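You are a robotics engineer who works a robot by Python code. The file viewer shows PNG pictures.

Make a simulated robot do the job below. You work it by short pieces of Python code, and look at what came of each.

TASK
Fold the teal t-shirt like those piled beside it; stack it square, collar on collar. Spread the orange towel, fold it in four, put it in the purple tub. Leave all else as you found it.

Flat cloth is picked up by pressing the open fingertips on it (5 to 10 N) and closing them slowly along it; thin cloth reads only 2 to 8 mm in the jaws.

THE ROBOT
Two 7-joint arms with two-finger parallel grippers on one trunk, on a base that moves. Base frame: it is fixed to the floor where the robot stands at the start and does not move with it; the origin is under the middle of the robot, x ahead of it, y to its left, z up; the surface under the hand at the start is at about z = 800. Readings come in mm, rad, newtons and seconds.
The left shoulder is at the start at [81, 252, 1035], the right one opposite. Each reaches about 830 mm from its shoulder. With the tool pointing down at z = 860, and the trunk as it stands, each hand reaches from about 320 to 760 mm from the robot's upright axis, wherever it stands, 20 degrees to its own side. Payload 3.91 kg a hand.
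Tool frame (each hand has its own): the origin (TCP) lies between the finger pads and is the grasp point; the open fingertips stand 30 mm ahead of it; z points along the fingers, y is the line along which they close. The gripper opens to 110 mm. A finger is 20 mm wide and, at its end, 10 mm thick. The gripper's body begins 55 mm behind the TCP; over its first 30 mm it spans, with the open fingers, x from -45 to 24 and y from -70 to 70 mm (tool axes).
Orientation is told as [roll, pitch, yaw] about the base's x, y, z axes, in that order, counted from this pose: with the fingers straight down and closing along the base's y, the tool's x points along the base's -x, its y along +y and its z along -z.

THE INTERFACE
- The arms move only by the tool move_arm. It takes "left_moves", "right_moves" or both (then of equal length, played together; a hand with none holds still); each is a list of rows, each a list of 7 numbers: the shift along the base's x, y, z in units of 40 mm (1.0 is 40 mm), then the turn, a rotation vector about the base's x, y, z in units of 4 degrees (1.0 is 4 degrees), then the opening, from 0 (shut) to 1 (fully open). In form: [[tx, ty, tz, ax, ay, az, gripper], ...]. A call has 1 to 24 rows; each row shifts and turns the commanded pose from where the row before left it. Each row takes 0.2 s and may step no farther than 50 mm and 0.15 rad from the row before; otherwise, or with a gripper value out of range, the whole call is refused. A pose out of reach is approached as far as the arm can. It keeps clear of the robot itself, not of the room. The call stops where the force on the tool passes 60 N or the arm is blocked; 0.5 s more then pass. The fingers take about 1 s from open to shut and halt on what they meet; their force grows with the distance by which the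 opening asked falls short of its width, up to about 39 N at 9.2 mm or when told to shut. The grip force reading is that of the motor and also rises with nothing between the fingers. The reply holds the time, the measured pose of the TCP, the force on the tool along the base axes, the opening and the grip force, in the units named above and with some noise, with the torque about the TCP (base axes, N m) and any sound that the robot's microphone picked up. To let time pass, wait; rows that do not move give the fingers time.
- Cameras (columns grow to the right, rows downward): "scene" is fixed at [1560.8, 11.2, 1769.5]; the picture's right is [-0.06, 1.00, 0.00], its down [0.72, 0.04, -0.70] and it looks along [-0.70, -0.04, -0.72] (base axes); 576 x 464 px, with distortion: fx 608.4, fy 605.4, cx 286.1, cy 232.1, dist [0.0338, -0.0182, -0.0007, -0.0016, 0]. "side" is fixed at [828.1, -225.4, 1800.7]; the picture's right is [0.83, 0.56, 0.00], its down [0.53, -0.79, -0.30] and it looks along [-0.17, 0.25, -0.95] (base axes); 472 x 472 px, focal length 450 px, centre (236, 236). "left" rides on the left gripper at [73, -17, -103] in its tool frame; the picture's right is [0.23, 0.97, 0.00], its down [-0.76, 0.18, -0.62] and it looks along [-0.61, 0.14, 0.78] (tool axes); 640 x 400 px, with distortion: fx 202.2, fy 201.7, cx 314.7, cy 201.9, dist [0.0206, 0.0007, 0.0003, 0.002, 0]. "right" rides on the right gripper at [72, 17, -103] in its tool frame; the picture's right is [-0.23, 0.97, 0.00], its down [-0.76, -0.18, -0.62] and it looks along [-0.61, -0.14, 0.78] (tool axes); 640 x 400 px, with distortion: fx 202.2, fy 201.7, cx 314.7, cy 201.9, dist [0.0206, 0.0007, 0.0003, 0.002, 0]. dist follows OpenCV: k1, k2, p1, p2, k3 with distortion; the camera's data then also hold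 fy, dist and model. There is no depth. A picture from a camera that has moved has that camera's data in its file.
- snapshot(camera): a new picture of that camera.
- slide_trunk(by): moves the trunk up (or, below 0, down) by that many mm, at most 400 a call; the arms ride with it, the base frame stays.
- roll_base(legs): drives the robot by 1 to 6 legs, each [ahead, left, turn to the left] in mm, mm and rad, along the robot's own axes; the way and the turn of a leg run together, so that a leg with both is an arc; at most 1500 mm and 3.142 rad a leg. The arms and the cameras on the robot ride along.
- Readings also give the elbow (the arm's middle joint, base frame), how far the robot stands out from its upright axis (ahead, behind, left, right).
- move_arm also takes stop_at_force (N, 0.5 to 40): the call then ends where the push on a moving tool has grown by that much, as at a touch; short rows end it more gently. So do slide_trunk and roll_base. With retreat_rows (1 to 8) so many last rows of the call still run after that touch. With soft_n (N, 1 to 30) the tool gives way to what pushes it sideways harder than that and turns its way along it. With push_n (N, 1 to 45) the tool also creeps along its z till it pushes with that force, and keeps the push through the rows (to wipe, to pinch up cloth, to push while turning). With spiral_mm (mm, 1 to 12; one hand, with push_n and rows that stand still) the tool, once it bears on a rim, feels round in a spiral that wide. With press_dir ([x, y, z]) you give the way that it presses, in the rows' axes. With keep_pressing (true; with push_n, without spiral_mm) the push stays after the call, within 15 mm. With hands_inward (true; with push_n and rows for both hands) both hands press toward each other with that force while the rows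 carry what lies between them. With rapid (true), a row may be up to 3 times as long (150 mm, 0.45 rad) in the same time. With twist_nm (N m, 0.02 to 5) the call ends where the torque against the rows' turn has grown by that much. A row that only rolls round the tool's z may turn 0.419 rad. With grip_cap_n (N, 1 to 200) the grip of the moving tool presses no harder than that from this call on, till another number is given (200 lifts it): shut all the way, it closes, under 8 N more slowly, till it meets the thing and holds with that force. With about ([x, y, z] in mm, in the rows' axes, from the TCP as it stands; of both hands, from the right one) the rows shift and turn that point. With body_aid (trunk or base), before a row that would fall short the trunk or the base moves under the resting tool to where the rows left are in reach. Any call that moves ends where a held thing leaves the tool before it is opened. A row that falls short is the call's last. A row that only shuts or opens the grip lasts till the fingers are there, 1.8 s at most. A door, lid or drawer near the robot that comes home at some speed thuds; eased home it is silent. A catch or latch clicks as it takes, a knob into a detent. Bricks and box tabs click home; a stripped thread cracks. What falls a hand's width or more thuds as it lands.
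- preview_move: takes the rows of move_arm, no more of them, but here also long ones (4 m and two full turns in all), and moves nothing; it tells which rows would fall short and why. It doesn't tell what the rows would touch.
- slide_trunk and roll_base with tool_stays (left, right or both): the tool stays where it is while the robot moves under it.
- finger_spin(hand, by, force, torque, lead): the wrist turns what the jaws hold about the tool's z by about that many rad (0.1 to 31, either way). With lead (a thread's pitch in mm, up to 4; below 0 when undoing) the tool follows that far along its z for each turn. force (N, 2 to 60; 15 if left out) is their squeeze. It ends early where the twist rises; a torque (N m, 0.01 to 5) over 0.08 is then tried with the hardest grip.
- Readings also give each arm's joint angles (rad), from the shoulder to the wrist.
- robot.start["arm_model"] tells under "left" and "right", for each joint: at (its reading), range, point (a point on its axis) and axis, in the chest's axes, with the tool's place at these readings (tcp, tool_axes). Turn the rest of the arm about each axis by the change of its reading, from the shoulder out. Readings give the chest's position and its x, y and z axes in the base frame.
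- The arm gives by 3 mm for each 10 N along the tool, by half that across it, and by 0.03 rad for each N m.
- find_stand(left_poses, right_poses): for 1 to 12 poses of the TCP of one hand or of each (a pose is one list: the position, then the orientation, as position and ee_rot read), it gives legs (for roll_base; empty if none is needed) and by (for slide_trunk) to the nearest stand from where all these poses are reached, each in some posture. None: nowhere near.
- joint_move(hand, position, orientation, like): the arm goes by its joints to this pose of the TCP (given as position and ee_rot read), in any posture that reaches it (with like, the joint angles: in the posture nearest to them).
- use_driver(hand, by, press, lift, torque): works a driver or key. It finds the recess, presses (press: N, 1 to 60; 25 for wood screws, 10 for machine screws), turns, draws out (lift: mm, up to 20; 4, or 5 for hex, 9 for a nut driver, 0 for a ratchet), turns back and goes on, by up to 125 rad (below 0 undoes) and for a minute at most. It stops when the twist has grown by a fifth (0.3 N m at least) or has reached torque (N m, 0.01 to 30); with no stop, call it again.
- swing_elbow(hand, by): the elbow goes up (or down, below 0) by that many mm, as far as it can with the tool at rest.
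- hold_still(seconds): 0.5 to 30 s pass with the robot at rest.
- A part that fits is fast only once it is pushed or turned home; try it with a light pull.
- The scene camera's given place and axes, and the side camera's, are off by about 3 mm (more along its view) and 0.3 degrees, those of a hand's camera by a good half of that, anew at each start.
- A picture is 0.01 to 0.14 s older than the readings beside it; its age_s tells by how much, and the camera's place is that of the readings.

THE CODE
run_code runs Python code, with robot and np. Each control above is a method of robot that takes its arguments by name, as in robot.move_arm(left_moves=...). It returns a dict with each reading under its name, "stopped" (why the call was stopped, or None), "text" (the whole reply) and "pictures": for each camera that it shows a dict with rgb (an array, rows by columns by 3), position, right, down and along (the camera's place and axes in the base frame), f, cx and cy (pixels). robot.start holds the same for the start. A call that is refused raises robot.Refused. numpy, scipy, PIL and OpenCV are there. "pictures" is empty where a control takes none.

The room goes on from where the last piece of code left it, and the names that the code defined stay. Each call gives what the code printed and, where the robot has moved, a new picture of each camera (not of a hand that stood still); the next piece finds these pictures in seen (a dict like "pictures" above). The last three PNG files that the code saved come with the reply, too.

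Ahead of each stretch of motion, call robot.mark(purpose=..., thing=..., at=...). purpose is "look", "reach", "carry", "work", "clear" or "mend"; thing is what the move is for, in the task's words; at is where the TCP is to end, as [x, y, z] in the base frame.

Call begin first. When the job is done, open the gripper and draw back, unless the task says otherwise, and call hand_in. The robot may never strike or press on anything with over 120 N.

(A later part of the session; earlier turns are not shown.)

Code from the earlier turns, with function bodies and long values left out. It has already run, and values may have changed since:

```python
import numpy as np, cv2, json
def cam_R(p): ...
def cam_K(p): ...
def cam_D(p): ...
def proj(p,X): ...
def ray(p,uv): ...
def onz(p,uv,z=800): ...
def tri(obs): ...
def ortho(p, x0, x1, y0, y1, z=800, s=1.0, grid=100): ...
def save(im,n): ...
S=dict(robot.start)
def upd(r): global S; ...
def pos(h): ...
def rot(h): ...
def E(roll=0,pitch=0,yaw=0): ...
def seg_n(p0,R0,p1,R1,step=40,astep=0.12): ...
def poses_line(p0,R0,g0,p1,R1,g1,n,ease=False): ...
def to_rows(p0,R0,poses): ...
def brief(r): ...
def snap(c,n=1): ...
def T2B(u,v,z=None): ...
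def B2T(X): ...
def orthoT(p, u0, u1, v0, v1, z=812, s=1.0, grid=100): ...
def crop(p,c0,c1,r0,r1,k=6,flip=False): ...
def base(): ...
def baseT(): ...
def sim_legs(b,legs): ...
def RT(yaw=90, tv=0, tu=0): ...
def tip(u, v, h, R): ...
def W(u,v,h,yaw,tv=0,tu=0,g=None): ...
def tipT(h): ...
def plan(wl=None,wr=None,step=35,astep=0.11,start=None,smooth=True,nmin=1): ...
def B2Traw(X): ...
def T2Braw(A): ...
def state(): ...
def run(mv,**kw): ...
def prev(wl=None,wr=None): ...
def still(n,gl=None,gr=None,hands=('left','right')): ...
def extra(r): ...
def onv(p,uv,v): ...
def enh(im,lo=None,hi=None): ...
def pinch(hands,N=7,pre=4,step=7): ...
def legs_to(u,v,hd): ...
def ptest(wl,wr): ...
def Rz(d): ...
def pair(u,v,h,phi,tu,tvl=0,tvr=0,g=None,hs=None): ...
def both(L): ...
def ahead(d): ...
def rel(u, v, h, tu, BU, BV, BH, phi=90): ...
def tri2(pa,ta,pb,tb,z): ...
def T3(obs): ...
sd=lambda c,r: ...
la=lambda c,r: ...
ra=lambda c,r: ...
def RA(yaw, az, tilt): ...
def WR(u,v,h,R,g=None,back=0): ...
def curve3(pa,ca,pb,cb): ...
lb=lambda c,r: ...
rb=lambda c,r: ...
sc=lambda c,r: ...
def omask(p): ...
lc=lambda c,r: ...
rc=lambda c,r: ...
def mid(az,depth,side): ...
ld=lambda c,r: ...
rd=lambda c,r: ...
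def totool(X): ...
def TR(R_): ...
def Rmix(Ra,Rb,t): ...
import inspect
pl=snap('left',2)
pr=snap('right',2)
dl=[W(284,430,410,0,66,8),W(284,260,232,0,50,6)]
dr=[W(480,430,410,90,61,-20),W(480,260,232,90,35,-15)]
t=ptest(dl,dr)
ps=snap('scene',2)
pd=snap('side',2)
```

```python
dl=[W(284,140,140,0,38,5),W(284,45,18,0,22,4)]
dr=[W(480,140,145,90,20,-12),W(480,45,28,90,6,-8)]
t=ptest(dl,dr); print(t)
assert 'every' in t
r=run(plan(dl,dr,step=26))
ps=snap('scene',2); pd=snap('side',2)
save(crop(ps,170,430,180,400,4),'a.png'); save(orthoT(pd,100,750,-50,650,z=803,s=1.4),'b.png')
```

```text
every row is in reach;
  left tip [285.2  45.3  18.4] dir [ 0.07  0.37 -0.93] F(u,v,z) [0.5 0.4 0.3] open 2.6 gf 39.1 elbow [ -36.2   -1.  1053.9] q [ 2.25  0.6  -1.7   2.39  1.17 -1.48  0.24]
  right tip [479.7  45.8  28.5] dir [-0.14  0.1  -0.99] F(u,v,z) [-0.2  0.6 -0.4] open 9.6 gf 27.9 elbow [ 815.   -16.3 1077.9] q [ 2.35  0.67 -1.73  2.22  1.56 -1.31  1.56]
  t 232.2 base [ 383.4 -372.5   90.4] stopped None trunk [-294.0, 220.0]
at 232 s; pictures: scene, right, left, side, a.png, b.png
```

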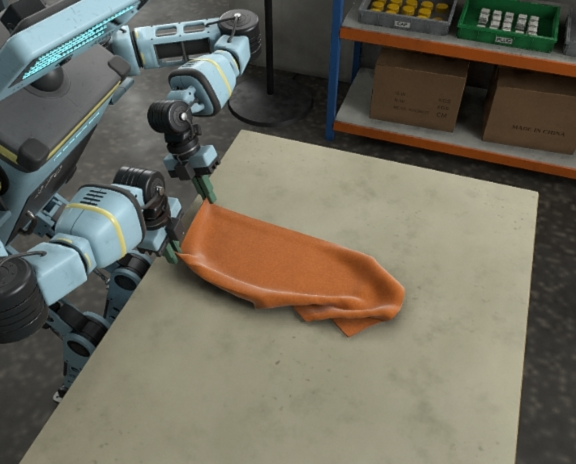

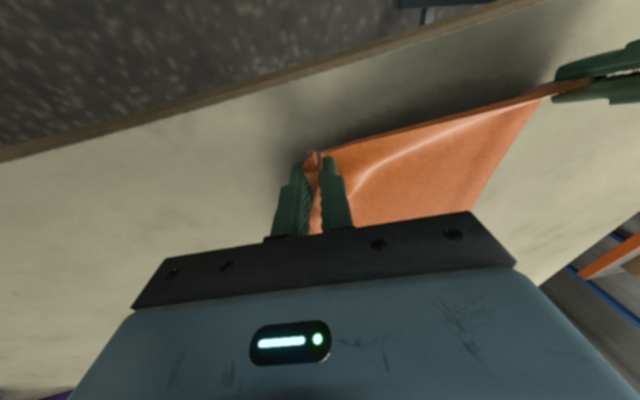

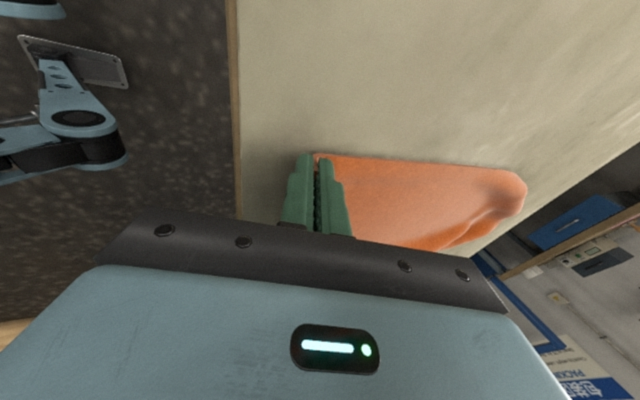

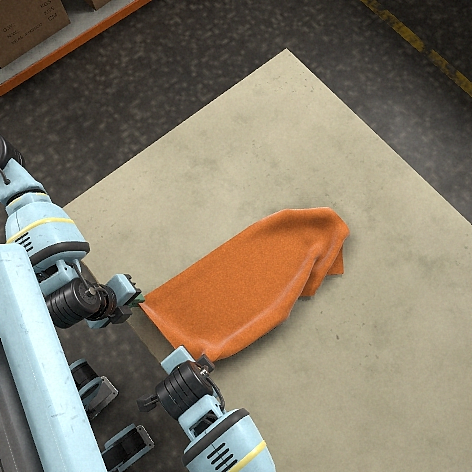

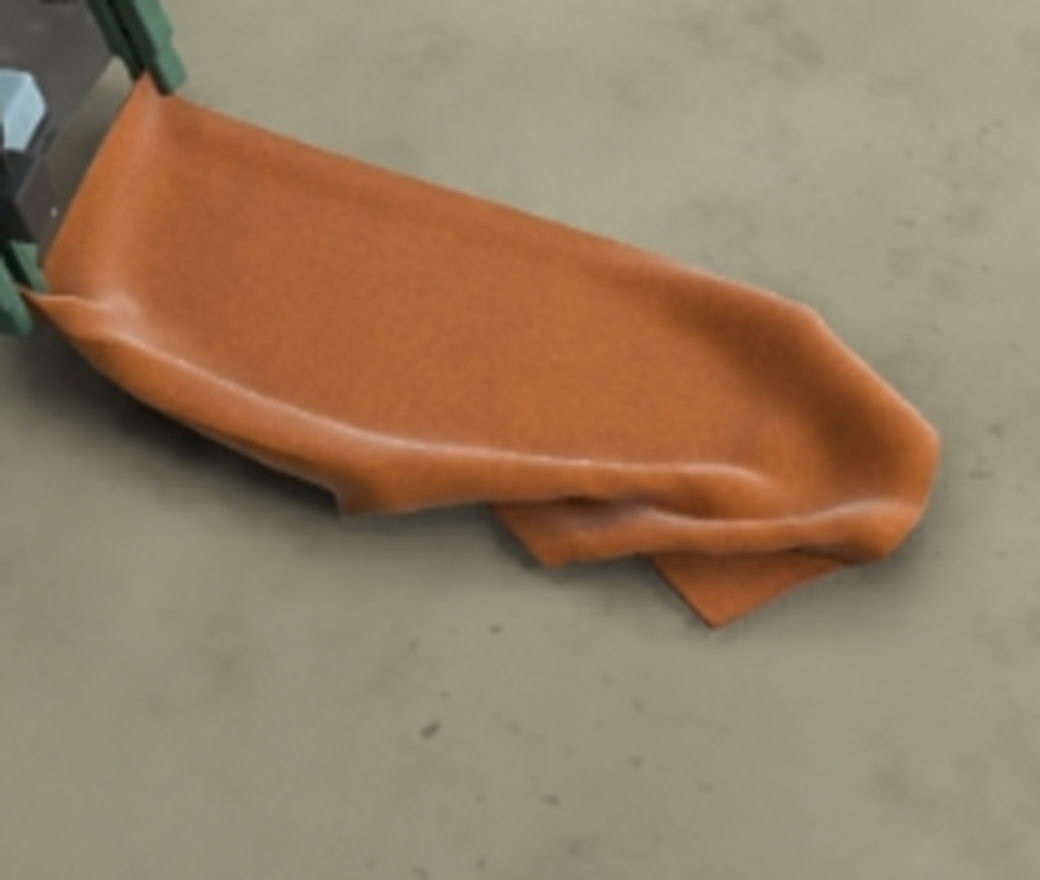

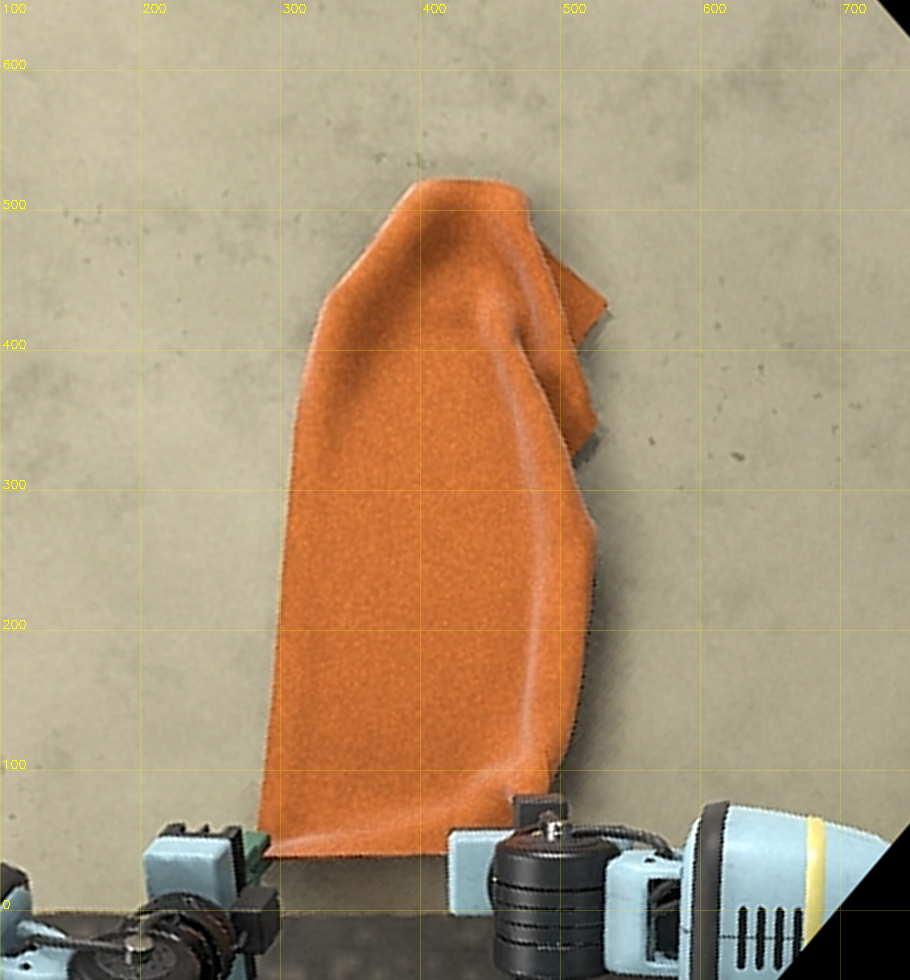

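```python
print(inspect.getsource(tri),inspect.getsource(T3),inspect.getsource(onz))
ps=snap('scene',4); pd=snap('side',4)
save(enh(crop(ps,270,420,235,350,7)),'a.png'); save(enh(crop(pd,220,370,190,340,7)),'b.png')
pl=snap('left',3); save(enh(crop(pl,380,560,140,280,6)),'c.png')
```

```text
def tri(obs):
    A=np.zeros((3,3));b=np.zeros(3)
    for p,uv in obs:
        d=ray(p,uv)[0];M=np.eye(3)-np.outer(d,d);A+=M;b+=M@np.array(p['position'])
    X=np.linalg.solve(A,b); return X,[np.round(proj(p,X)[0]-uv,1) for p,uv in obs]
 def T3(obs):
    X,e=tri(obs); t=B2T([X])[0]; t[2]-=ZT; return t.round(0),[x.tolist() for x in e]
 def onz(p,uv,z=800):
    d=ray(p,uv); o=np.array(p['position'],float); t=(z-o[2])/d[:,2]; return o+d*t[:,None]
at 232 s; pictures: a.png, b.png, c.png
```

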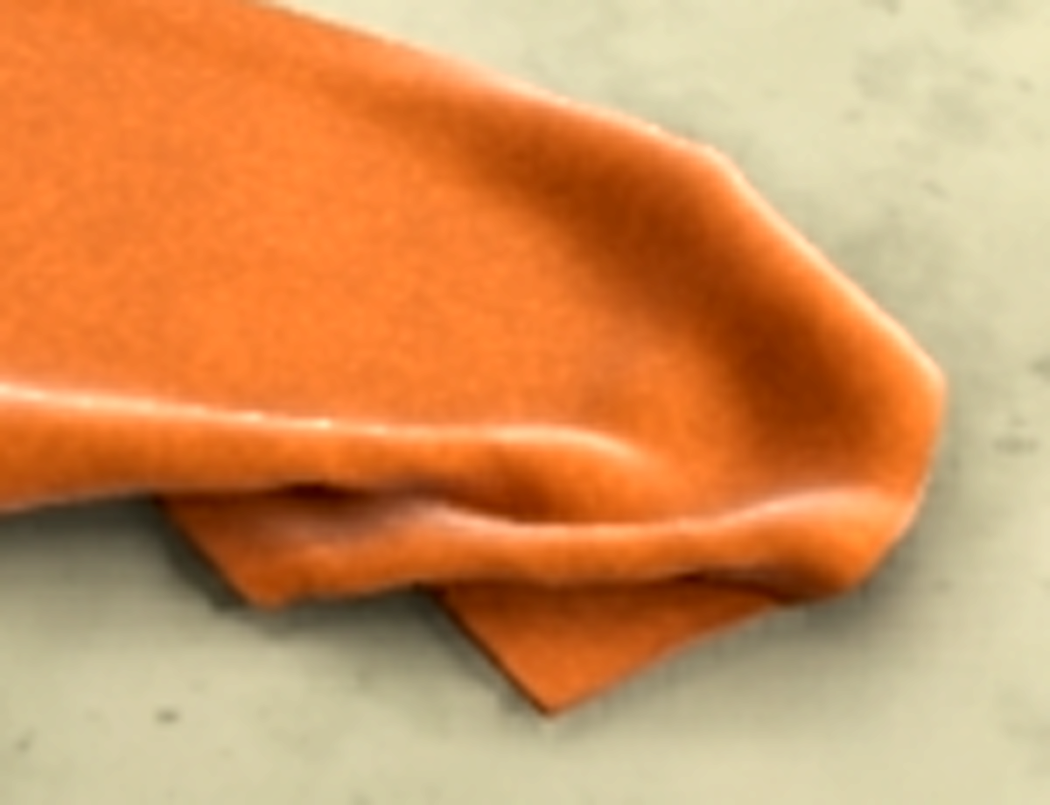

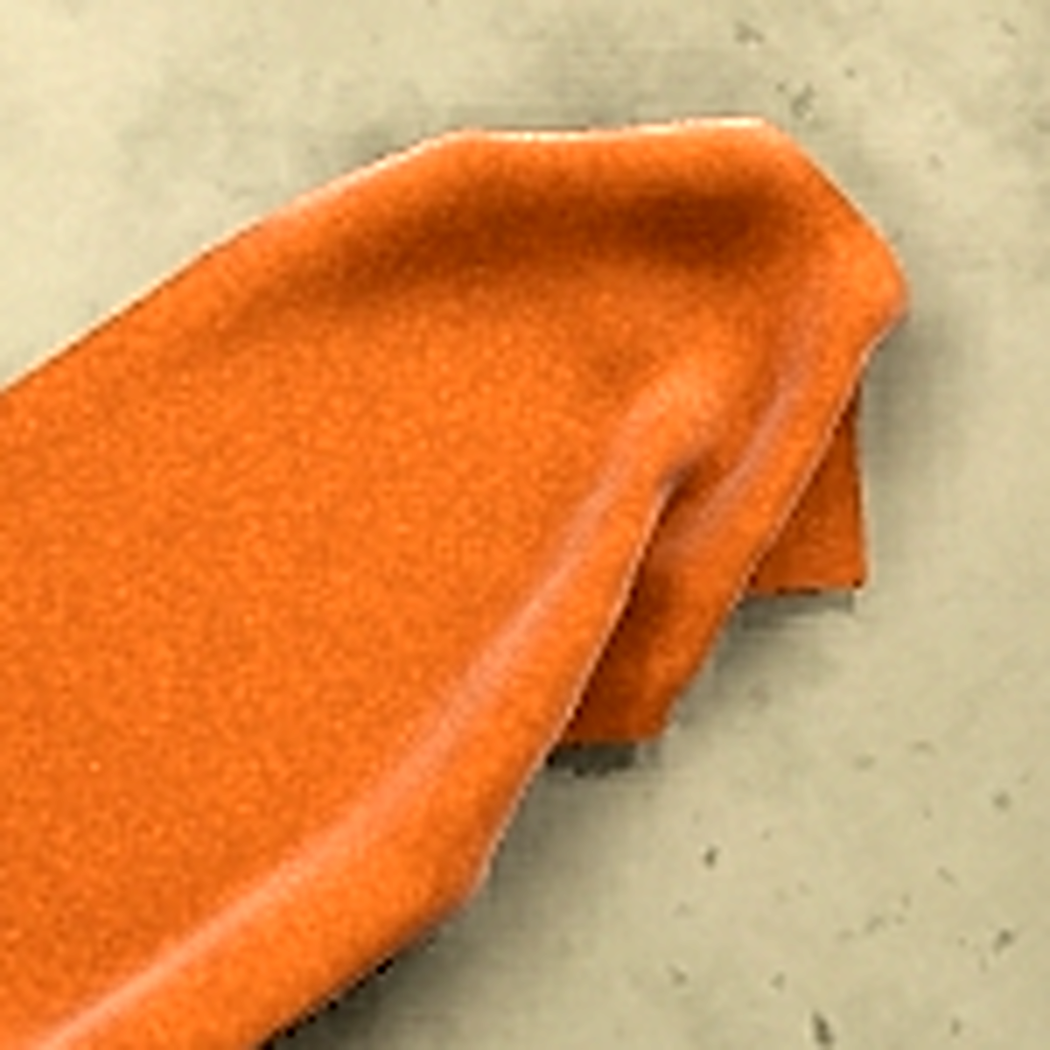

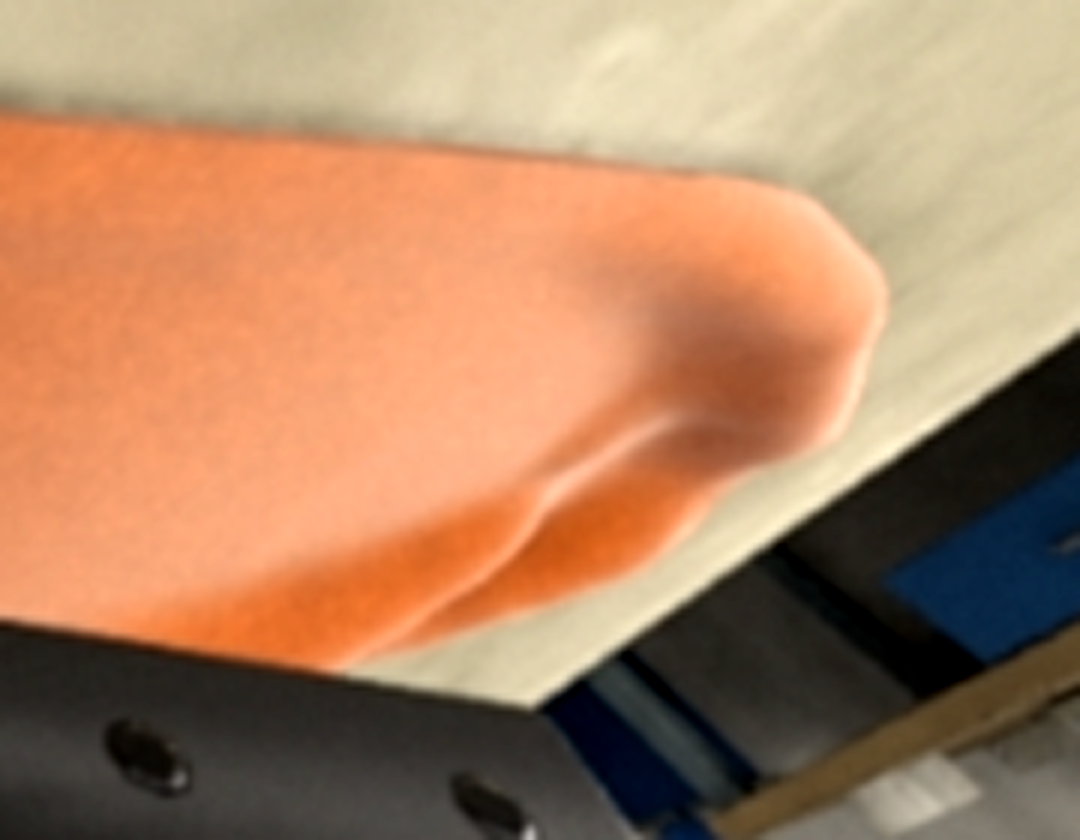

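```python
def sc(x,y): return np.array([270+(x+.5)/7-.5,235+(y+.5)/7-.5])
def sd(x,y): return np.array([220+(x+.5)/7-.5,190+(y+.5)/7-.5])
for n,a,b in [('A',(715,150),(465,130)),('B',(945,385),(765,120)),('C',(850,590),(905,305)),('D',(550,715),(865,585)),('E',(260,607),(665,735))]:
    print(n,T3([(ps,sc(*a)),(pd,sd(*b))]))
m=omask(pd['rgb']) if True else None
im=orthoT(pd,200,650,0,620,z=815,s=1)
print('area now',omask(im).sum() if omask(im).max()==1 else (omask(im)>0).sum())
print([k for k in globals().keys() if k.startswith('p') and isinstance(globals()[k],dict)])
import os; print(os.listdir('.'))
```

```text
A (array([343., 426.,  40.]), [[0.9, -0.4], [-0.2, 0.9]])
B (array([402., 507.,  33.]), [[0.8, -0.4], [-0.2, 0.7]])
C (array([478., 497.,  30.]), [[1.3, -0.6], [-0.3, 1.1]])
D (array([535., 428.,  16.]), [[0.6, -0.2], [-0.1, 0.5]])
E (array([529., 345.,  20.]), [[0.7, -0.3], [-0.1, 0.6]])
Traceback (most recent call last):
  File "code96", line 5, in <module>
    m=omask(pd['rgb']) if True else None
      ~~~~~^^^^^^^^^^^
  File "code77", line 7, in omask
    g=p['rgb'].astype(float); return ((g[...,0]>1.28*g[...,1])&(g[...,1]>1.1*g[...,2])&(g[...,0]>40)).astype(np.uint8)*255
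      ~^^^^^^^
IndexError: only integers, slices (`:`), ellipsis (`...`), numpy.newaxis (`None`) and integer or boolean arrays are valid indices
at 232 s; pictures: none, as the robot has not moved
```

```python
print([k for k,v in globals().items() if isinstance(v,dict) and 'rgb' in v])
import os,time
for f in sorted(os.listdir('.'),key=os.path.getmtime): print(f,end=' ')
p0=robot.start['pictures']
save(crop(p0['scene'],150,450,150,400,3),'a.png')
save(orthoT(p0['side'],100,750,-50,650,z=815,s=1.4),'b.png')
pr=snap('right',3); save(enh(crop(pr,240,420,110,250,6)),'c.png')
```

```text
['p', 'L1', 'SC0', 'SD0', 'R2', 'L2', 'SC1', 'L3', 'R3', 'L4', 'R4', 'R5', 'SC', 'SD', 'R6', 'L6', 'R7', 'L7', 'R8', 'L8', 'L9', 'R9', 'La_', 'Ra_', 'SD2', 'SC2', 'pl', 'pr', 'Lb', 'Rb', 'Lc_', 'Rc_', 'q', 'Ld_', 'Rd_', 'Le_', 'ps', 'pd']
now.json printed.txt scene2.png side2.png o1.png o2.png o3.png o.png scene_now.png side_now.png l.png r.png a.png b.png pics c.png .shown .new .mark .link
at 232 s; pictures: a.png, b.png, c.png
```

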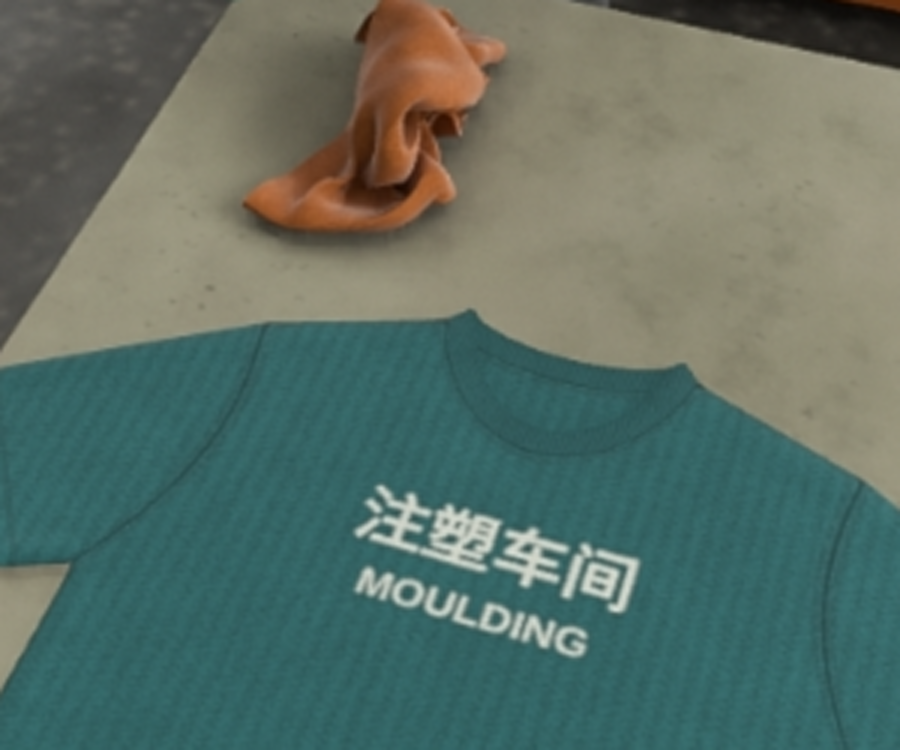

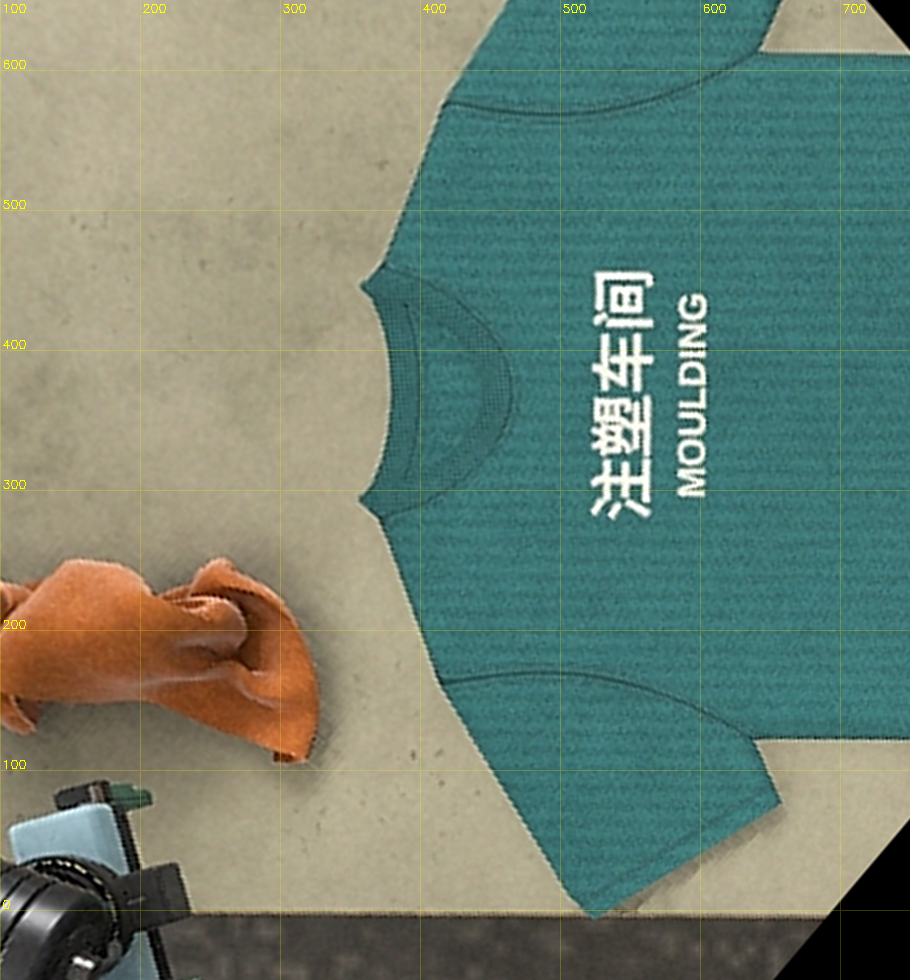

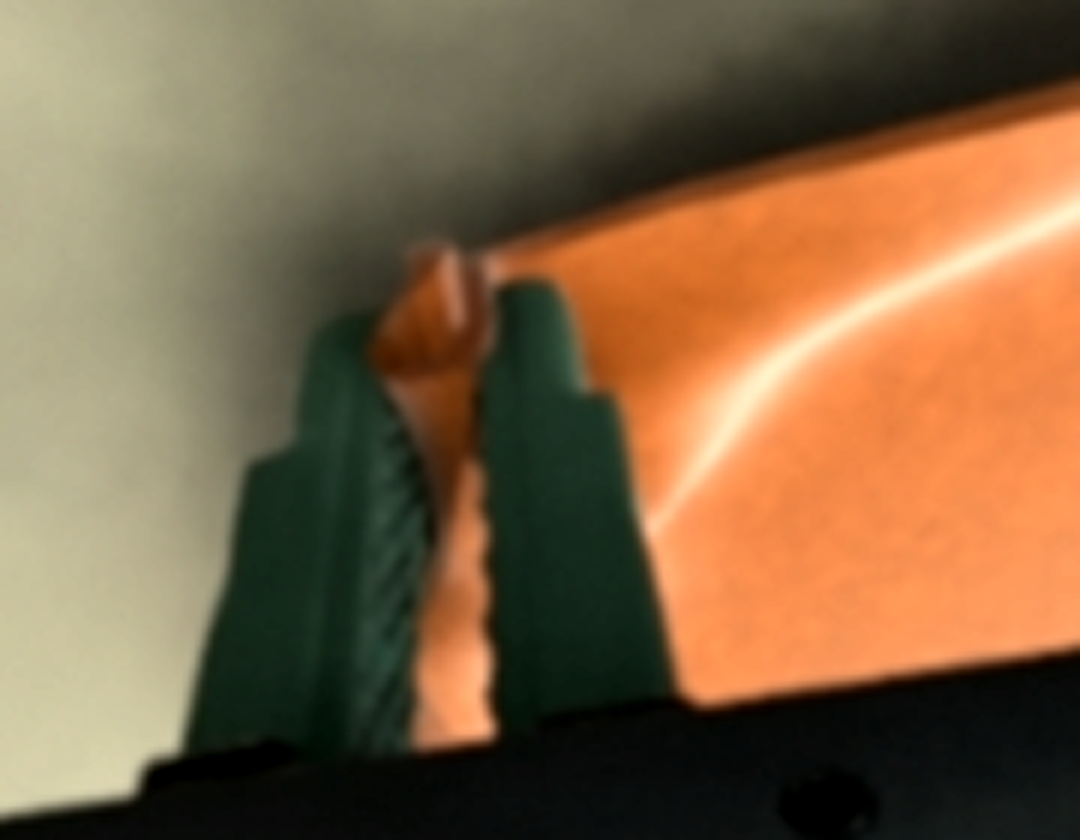

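```python
w=[W(484,42,30,90,6,-8,0.42),W(530,20,110,90,10,-15,0.42)]
print(ptest(None,w))
robot.mark(purpose='clear',thing='orange towel (right corner)',at=[float(x) for x in w[-1][0]])
r=run(still(3,gr=0.42,hands=('right',)))
r=run(plan(None,w[1:],step=30))
ps=snap('scene',3); pd=snap('side',3); pr=snap('right',3)
save(crop(ps,150,430,180,400,4),'a.png'); save(orthoT(pd,200,700,-50,600,z=810,s=1.6),'b.png'); save(cv2.resize(pr['rgb'],None,fx=1.8,fy=1.8,interpolation=cv2.INTER_CUBIC),'c.png')
```

```text
every row is in reach;
  >> left_mean force: [0.44, 0.3, 0.31]
  >> right_mean force: [0.16, 0.13, -0.43]
  left tip [284.2  45.5  18.2] dir [ 0.07  0.37 -0.93] F(u,v,z) [0.3 0.4 0.3] open 2.6 gf 39.0 elbow [ -36.7   -2.2 1054. ] q [ 2.25  0.6  -1.7   2.39  1.17 -1.48  0.24]
  right tip [479.7  45.9  28.3] dir [-0.13  0.1  -0.99] F(u,v,z) [ 0.1  0.2 -0.4] open 46.0 gf 0.2 elbow [ 813.1  -14.4 1078.8] q [ 2.35  0.66 -1.73  2.22  1.56 -1.31  1.56]
  t 233.5 base [ 383.4 -372.5   90.4] stopped None trunk [-294.0, 220.0]
  left tip [284.1  45.5  18. ] dir [ 0.07  0.37 -0.93] F(u,v,z) [0.3 0.3 0.2] open 2.6 gf 38.5 elbow [ -36.7   -2.  1055.2] q [ 2.25  0.6  -1.7   2.39  1.17 -1.48  0.24]
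  right tip [529.9  20.  110.6] dir [-0.26  0.16 -0.95] F(u,v,z) [ 0.5 -0.2 -0.9] open 46.0 gf 0.0 elbow [ 887.6  -87.2 1097.9] q [ 2.47  0.97 -1.58  2.39  1.74 -1.32  1.42]
  t 234.9 base [ 383.4 -372.5   90.4] stopped None trunk [-294.0, 220.0]
at 235 s; pictures: scene, right, side, a.png, b.png, c.png
```

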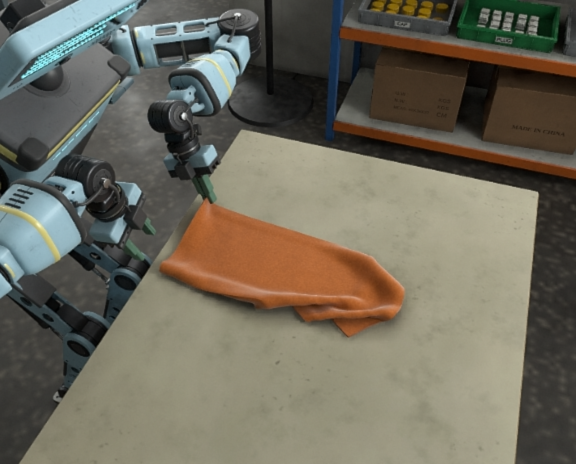

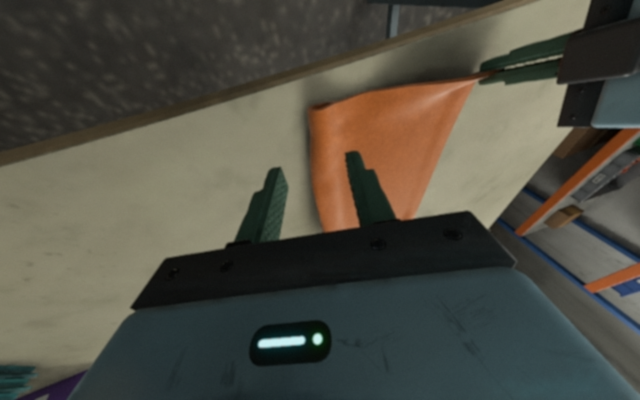

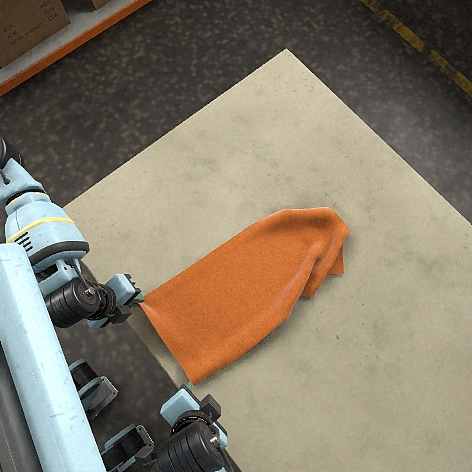

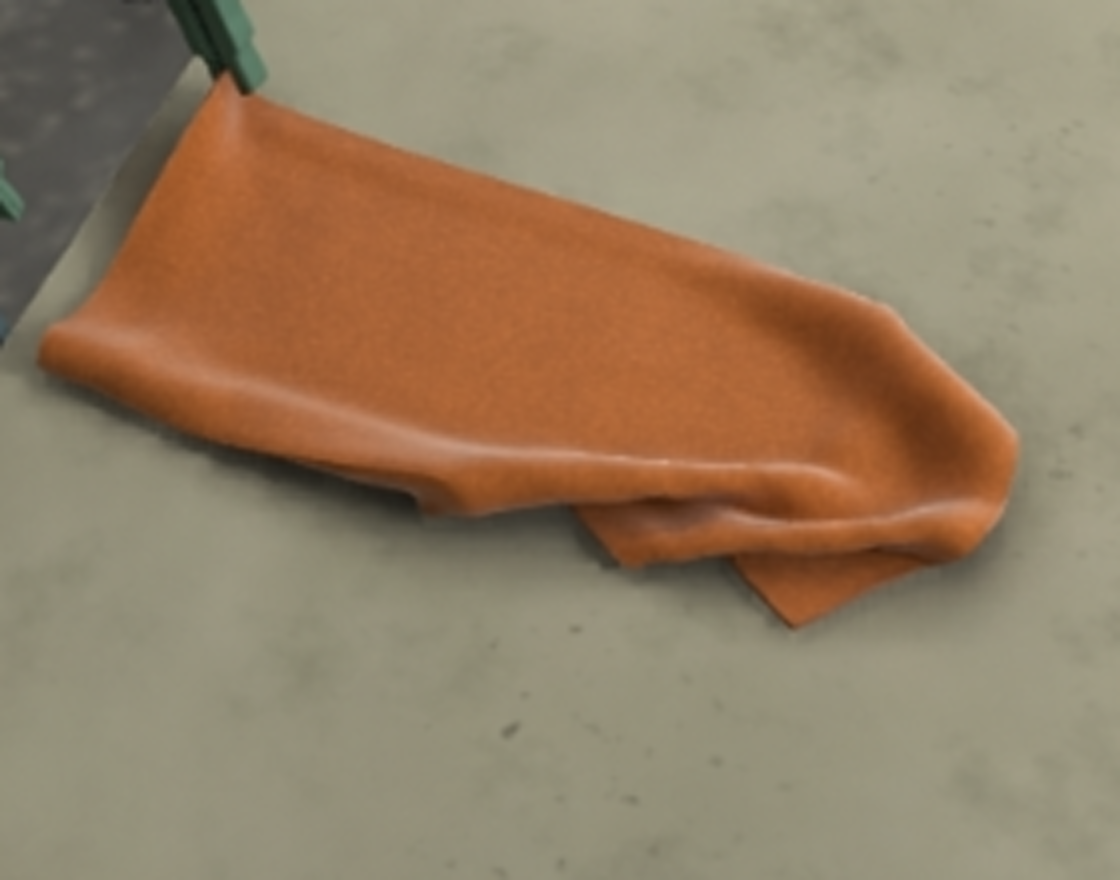

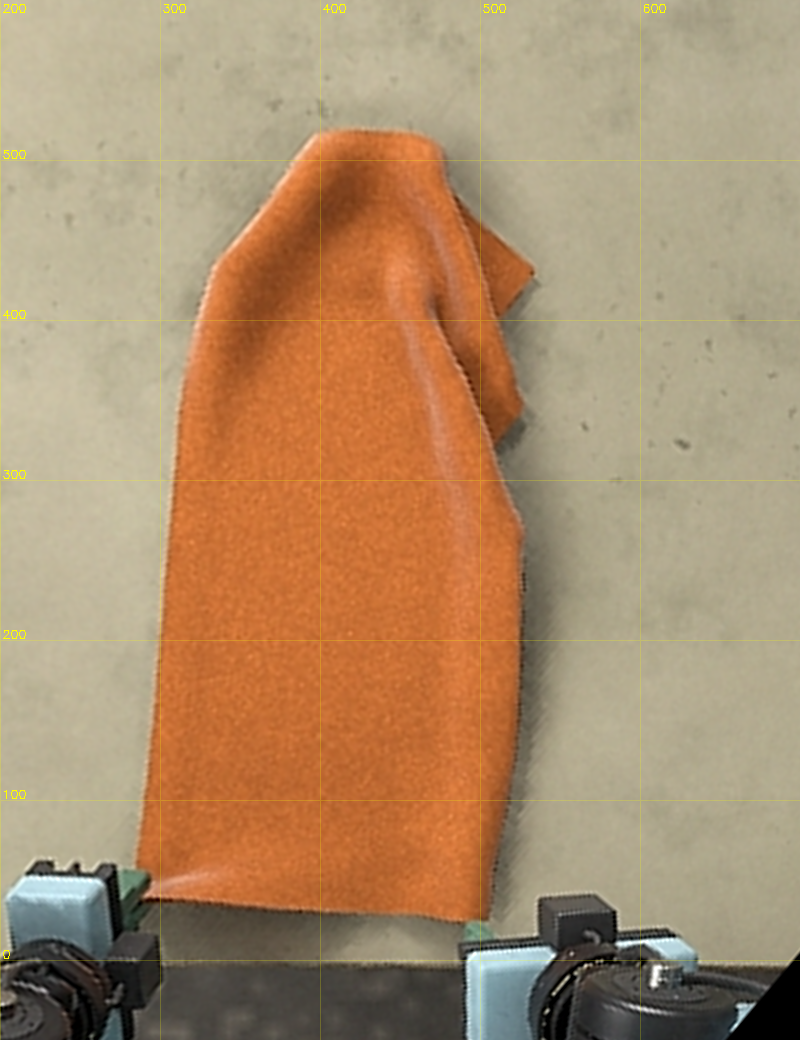

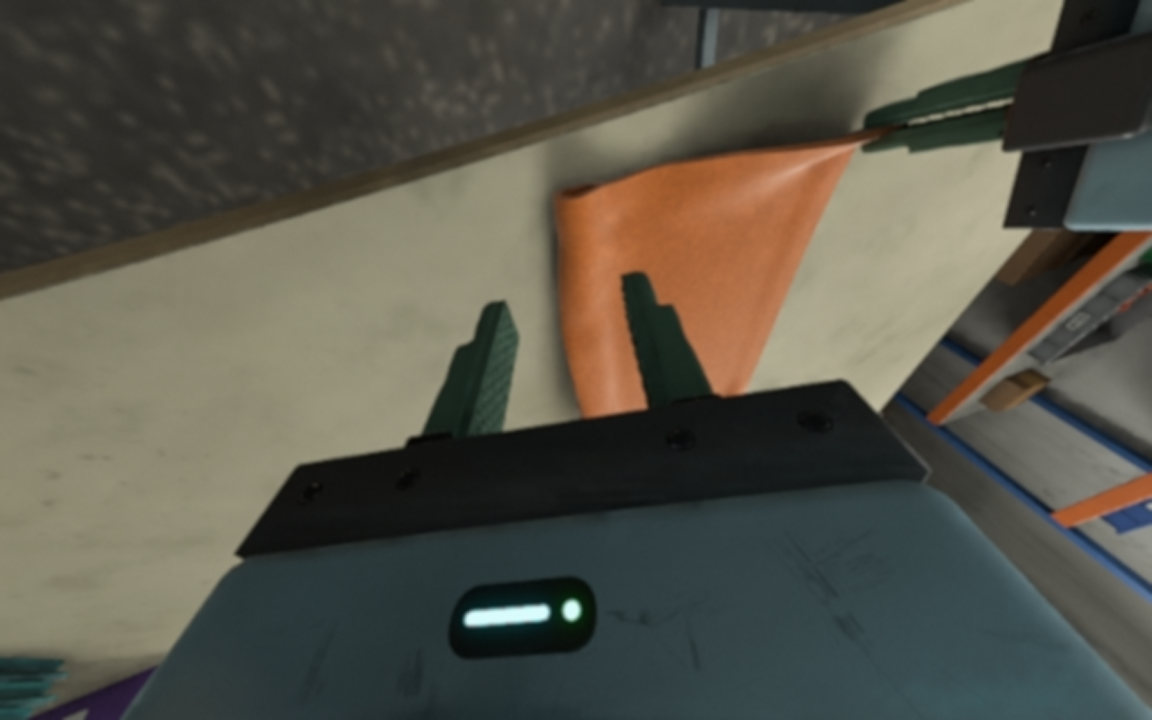

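```python
w=[W(215,75,70,-5,22,10),W(125,120,40,-12,20,14)]
t=ptest(w,None); print(t); assert 'every' in t
robot.mark(purpose='work',thing='orange towel (draw out the tucked corner)',at=[float(x) for x in w[-1][0]])
r=run(plan(w,None,step=20))
ps=snap('scene',3); pd=snap('side',3); pr=snap('right',3)
save(crop(ps,150,430,150,370,4),'a.png'); save(orthoT(pd,100,650,-50,600,z=810,s=1.6),'b.png'); save(cv2.resize(pr['rgb'],None,fx=1.8,fy=1.8,interpolation=cv2.INTER_CUBIC),'c.png')
```

```text
every row is in reach;
  left tip [125.9 120.5  40.2] dir [ 0.24  0.33 -0.91] F(u,v,z) [ 0.5  0.  -0.1] open 2.6 gf 38.8 elbow [-170.2 -141.3 1042.1] q [ 2.24  1.19 -1.63  2.2   1.44 -1.17 -0.78]
  right tip [530.3  19.9 110.4] dir [-0.26  0.16 -0.95] F(u,v,z) [ 0.7 -0.2 -0.9] open 46.0 gf 0.0 elbow [ 887.7  -87.  1097.1] q [ 2.47  0.96 -1.58  2.39  1.74 -1.32  1.42]
  t 237.5 base [ 383.4 -372.5   90.4] stopped None trunk [-294.0, 220.0]
at 237 s; pictures: scene, left, side, a.png, b.png, c.png
```

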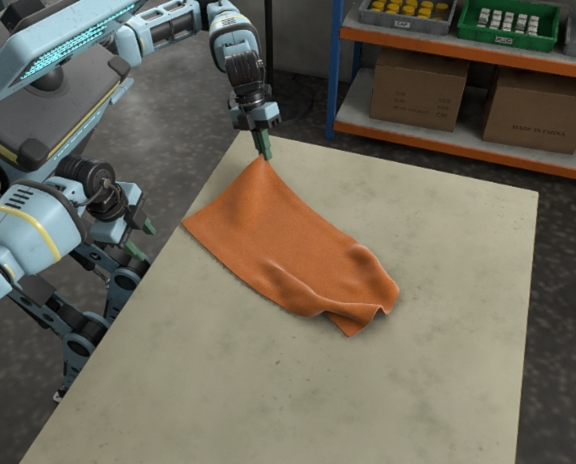

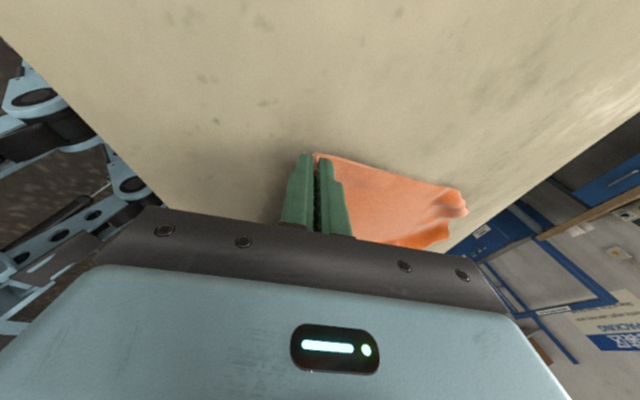

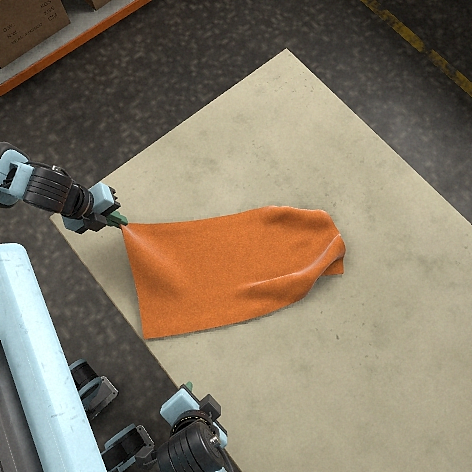

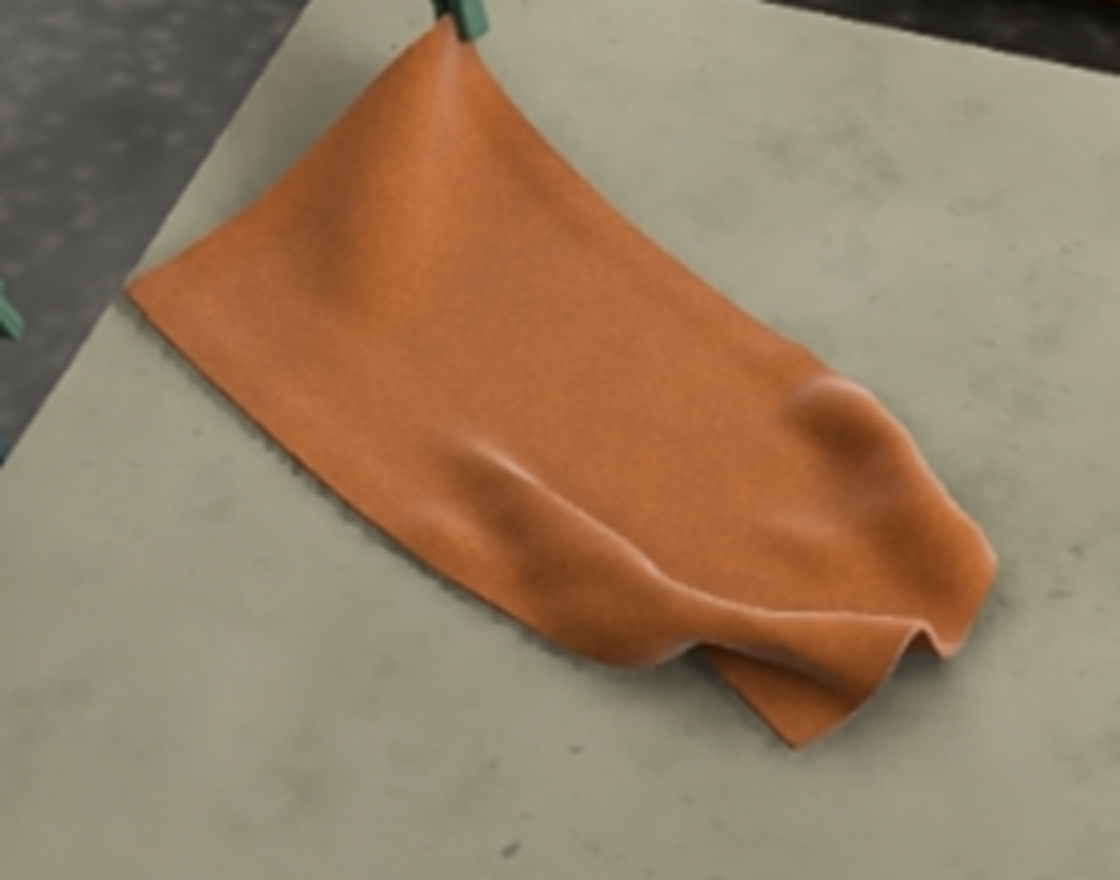

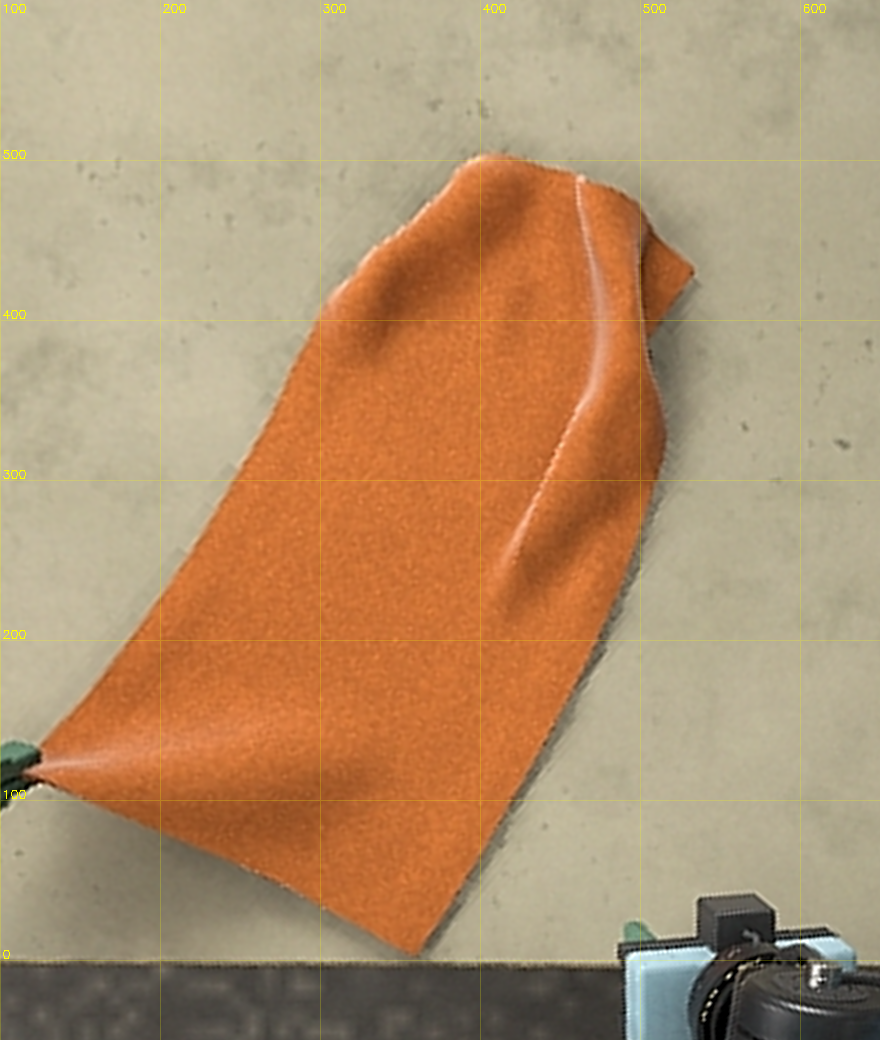

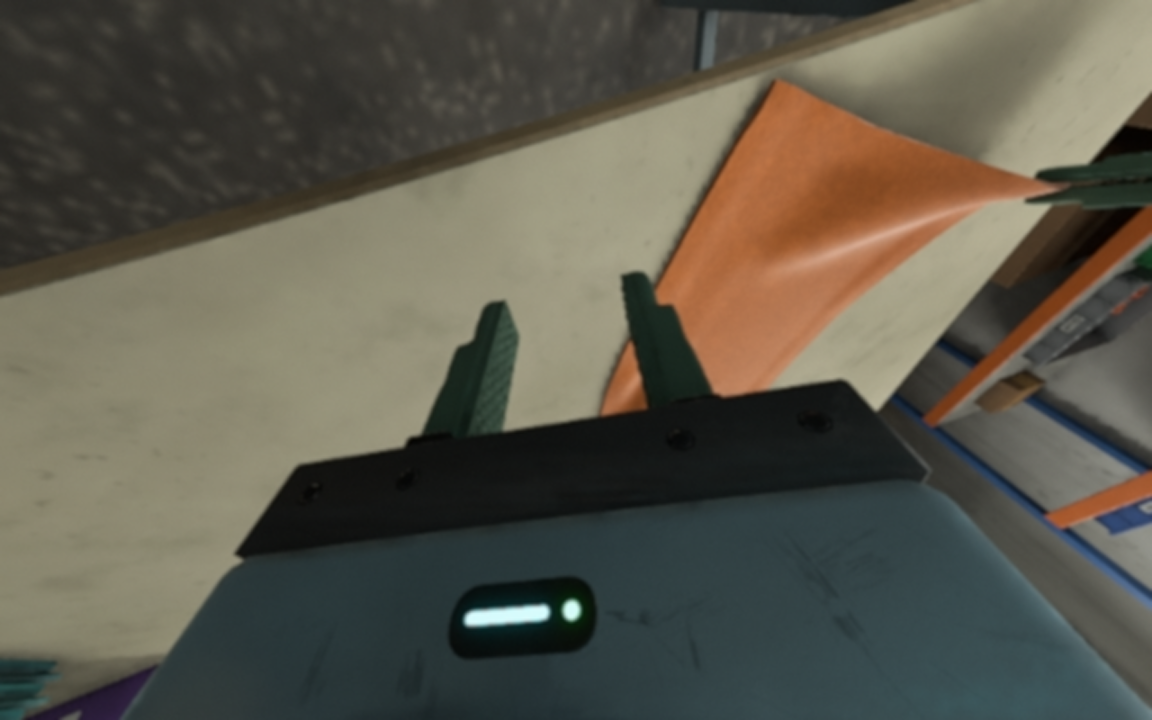

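```python
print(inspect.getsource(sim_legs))
def eul(R): return R.as_euler('xyz')
print(S['left'].keys() if 'left' in S else S.keys())
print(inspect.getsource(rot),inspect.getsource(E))
# reach tests for a moved base: shift the targets by the opposite amount
def rtest(h,w,bu,bv):
    b=baseT(); d=T2B(b[0],b[1],0)-T2B(bu,bv,0)
    ww=[(p+d,R,g) for p,R,g in w]
    return ptest(ww if h=='left' else None, ww if h=='right' else None)
for bv in(-330,-310,-290):
    RD=RA(230,140,7); RN=RA(63,153,7)
    print(bv,'D',rtest('right',[W(560,250,120,160,15,-5),WR(520,420,70,RD),WR(513,427,0,RD)],400,bv))
    print(bv,'N',rtest('left',[W(180,80,80,30,10,0),WR(280,45,40,RN),WR(280,45,0,RN)],400,bv))
```

```text
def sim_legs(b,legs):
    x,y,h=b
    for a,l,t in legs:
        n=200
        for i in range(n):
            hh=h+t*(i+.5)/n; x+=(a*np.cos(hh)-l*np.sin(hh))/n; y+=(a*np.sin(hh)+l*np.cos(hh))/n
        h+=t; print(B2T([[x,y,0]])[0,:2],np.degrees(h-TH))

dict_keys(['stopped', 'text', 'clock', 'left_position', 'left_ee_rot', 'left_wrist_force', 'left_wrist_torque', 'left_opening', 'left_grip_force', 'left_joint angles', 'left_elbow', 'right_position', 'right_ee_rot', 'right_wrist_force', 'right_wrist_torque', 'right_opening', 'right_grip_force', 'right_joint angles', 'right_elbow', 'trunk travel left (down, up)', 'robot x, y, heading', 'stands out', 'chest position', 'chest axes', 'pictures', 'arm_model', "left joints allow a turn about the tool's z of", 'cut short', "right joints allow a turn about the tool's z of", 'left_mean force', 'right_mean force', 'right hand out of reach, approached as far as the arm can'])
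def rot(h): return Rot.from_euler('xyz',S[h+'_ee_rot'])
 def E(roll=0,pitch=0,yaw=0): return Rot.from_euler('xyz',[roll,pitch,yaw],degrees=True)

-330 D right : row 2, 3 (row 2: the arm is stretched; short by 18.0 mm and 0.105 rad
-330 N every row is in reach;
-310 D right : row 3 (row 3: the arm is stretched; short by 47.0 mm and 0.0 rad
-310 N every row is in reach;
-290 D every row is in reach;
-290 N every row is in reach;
at 237 s; pictures: scene, side
```

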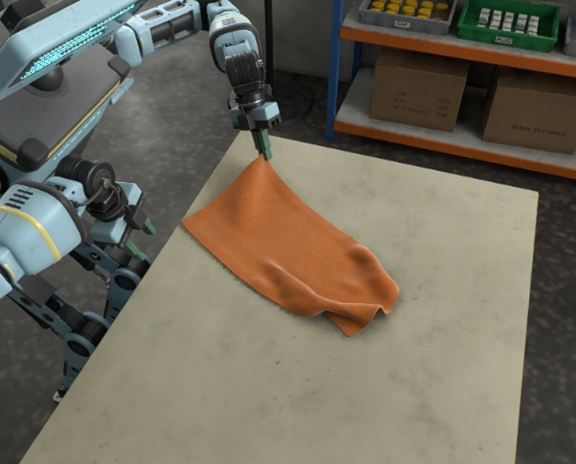

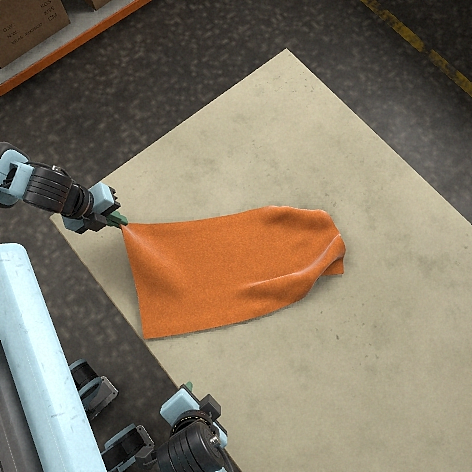

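```python
w=[W(80,136,30,-15,16,20),W(40,150,14,-18,12,26)]
t=ptest(w,None); print(t); assert 'every' in t
robot.mark(purpose='work',thing='orange towel (draw the pleat open)',at=[float(x) for x in w[-1][0]])
r=run(plan(w,None,step=20))
ps=snap('scene',3); pd=snap('side',3)
save(crop(ps,150,430,130,350,4),'a.png'); save(orthoT(pd,0,620,-50,600,z=806,s=1.6),'b.png')
```

```text
every row is in reach;
  left tip [ 39.7 149.3  14.3] dir [ 0.44  0.19 -0.88] F(u,v,z) [ 0.7 -0.2 -0.2] open 2.6 gf 38.8 elbow [-185.2 -172.5 1030. ] q [ 2.18  1.3  -1.66  1.82  1.88 -1.1  -1.49]
  right tip [530.1  20.  110.6] dir [-0.26  0.16 -0.95] F(u,v,z) [ 0.4 -0.2 -0.8] open 46.0 gf 0.0 elbow [ 887.9  -87.  1096. ] q [ 2.48  0.96 -1.57  2.39  1.75 -1.33  1.42]
  t 239.1 base [ 383.4 -372.5   90.4] stopped None trunk [-294.0, 220.0]
at 239 s; pictures: scene, left, side, a.png, b.png
```

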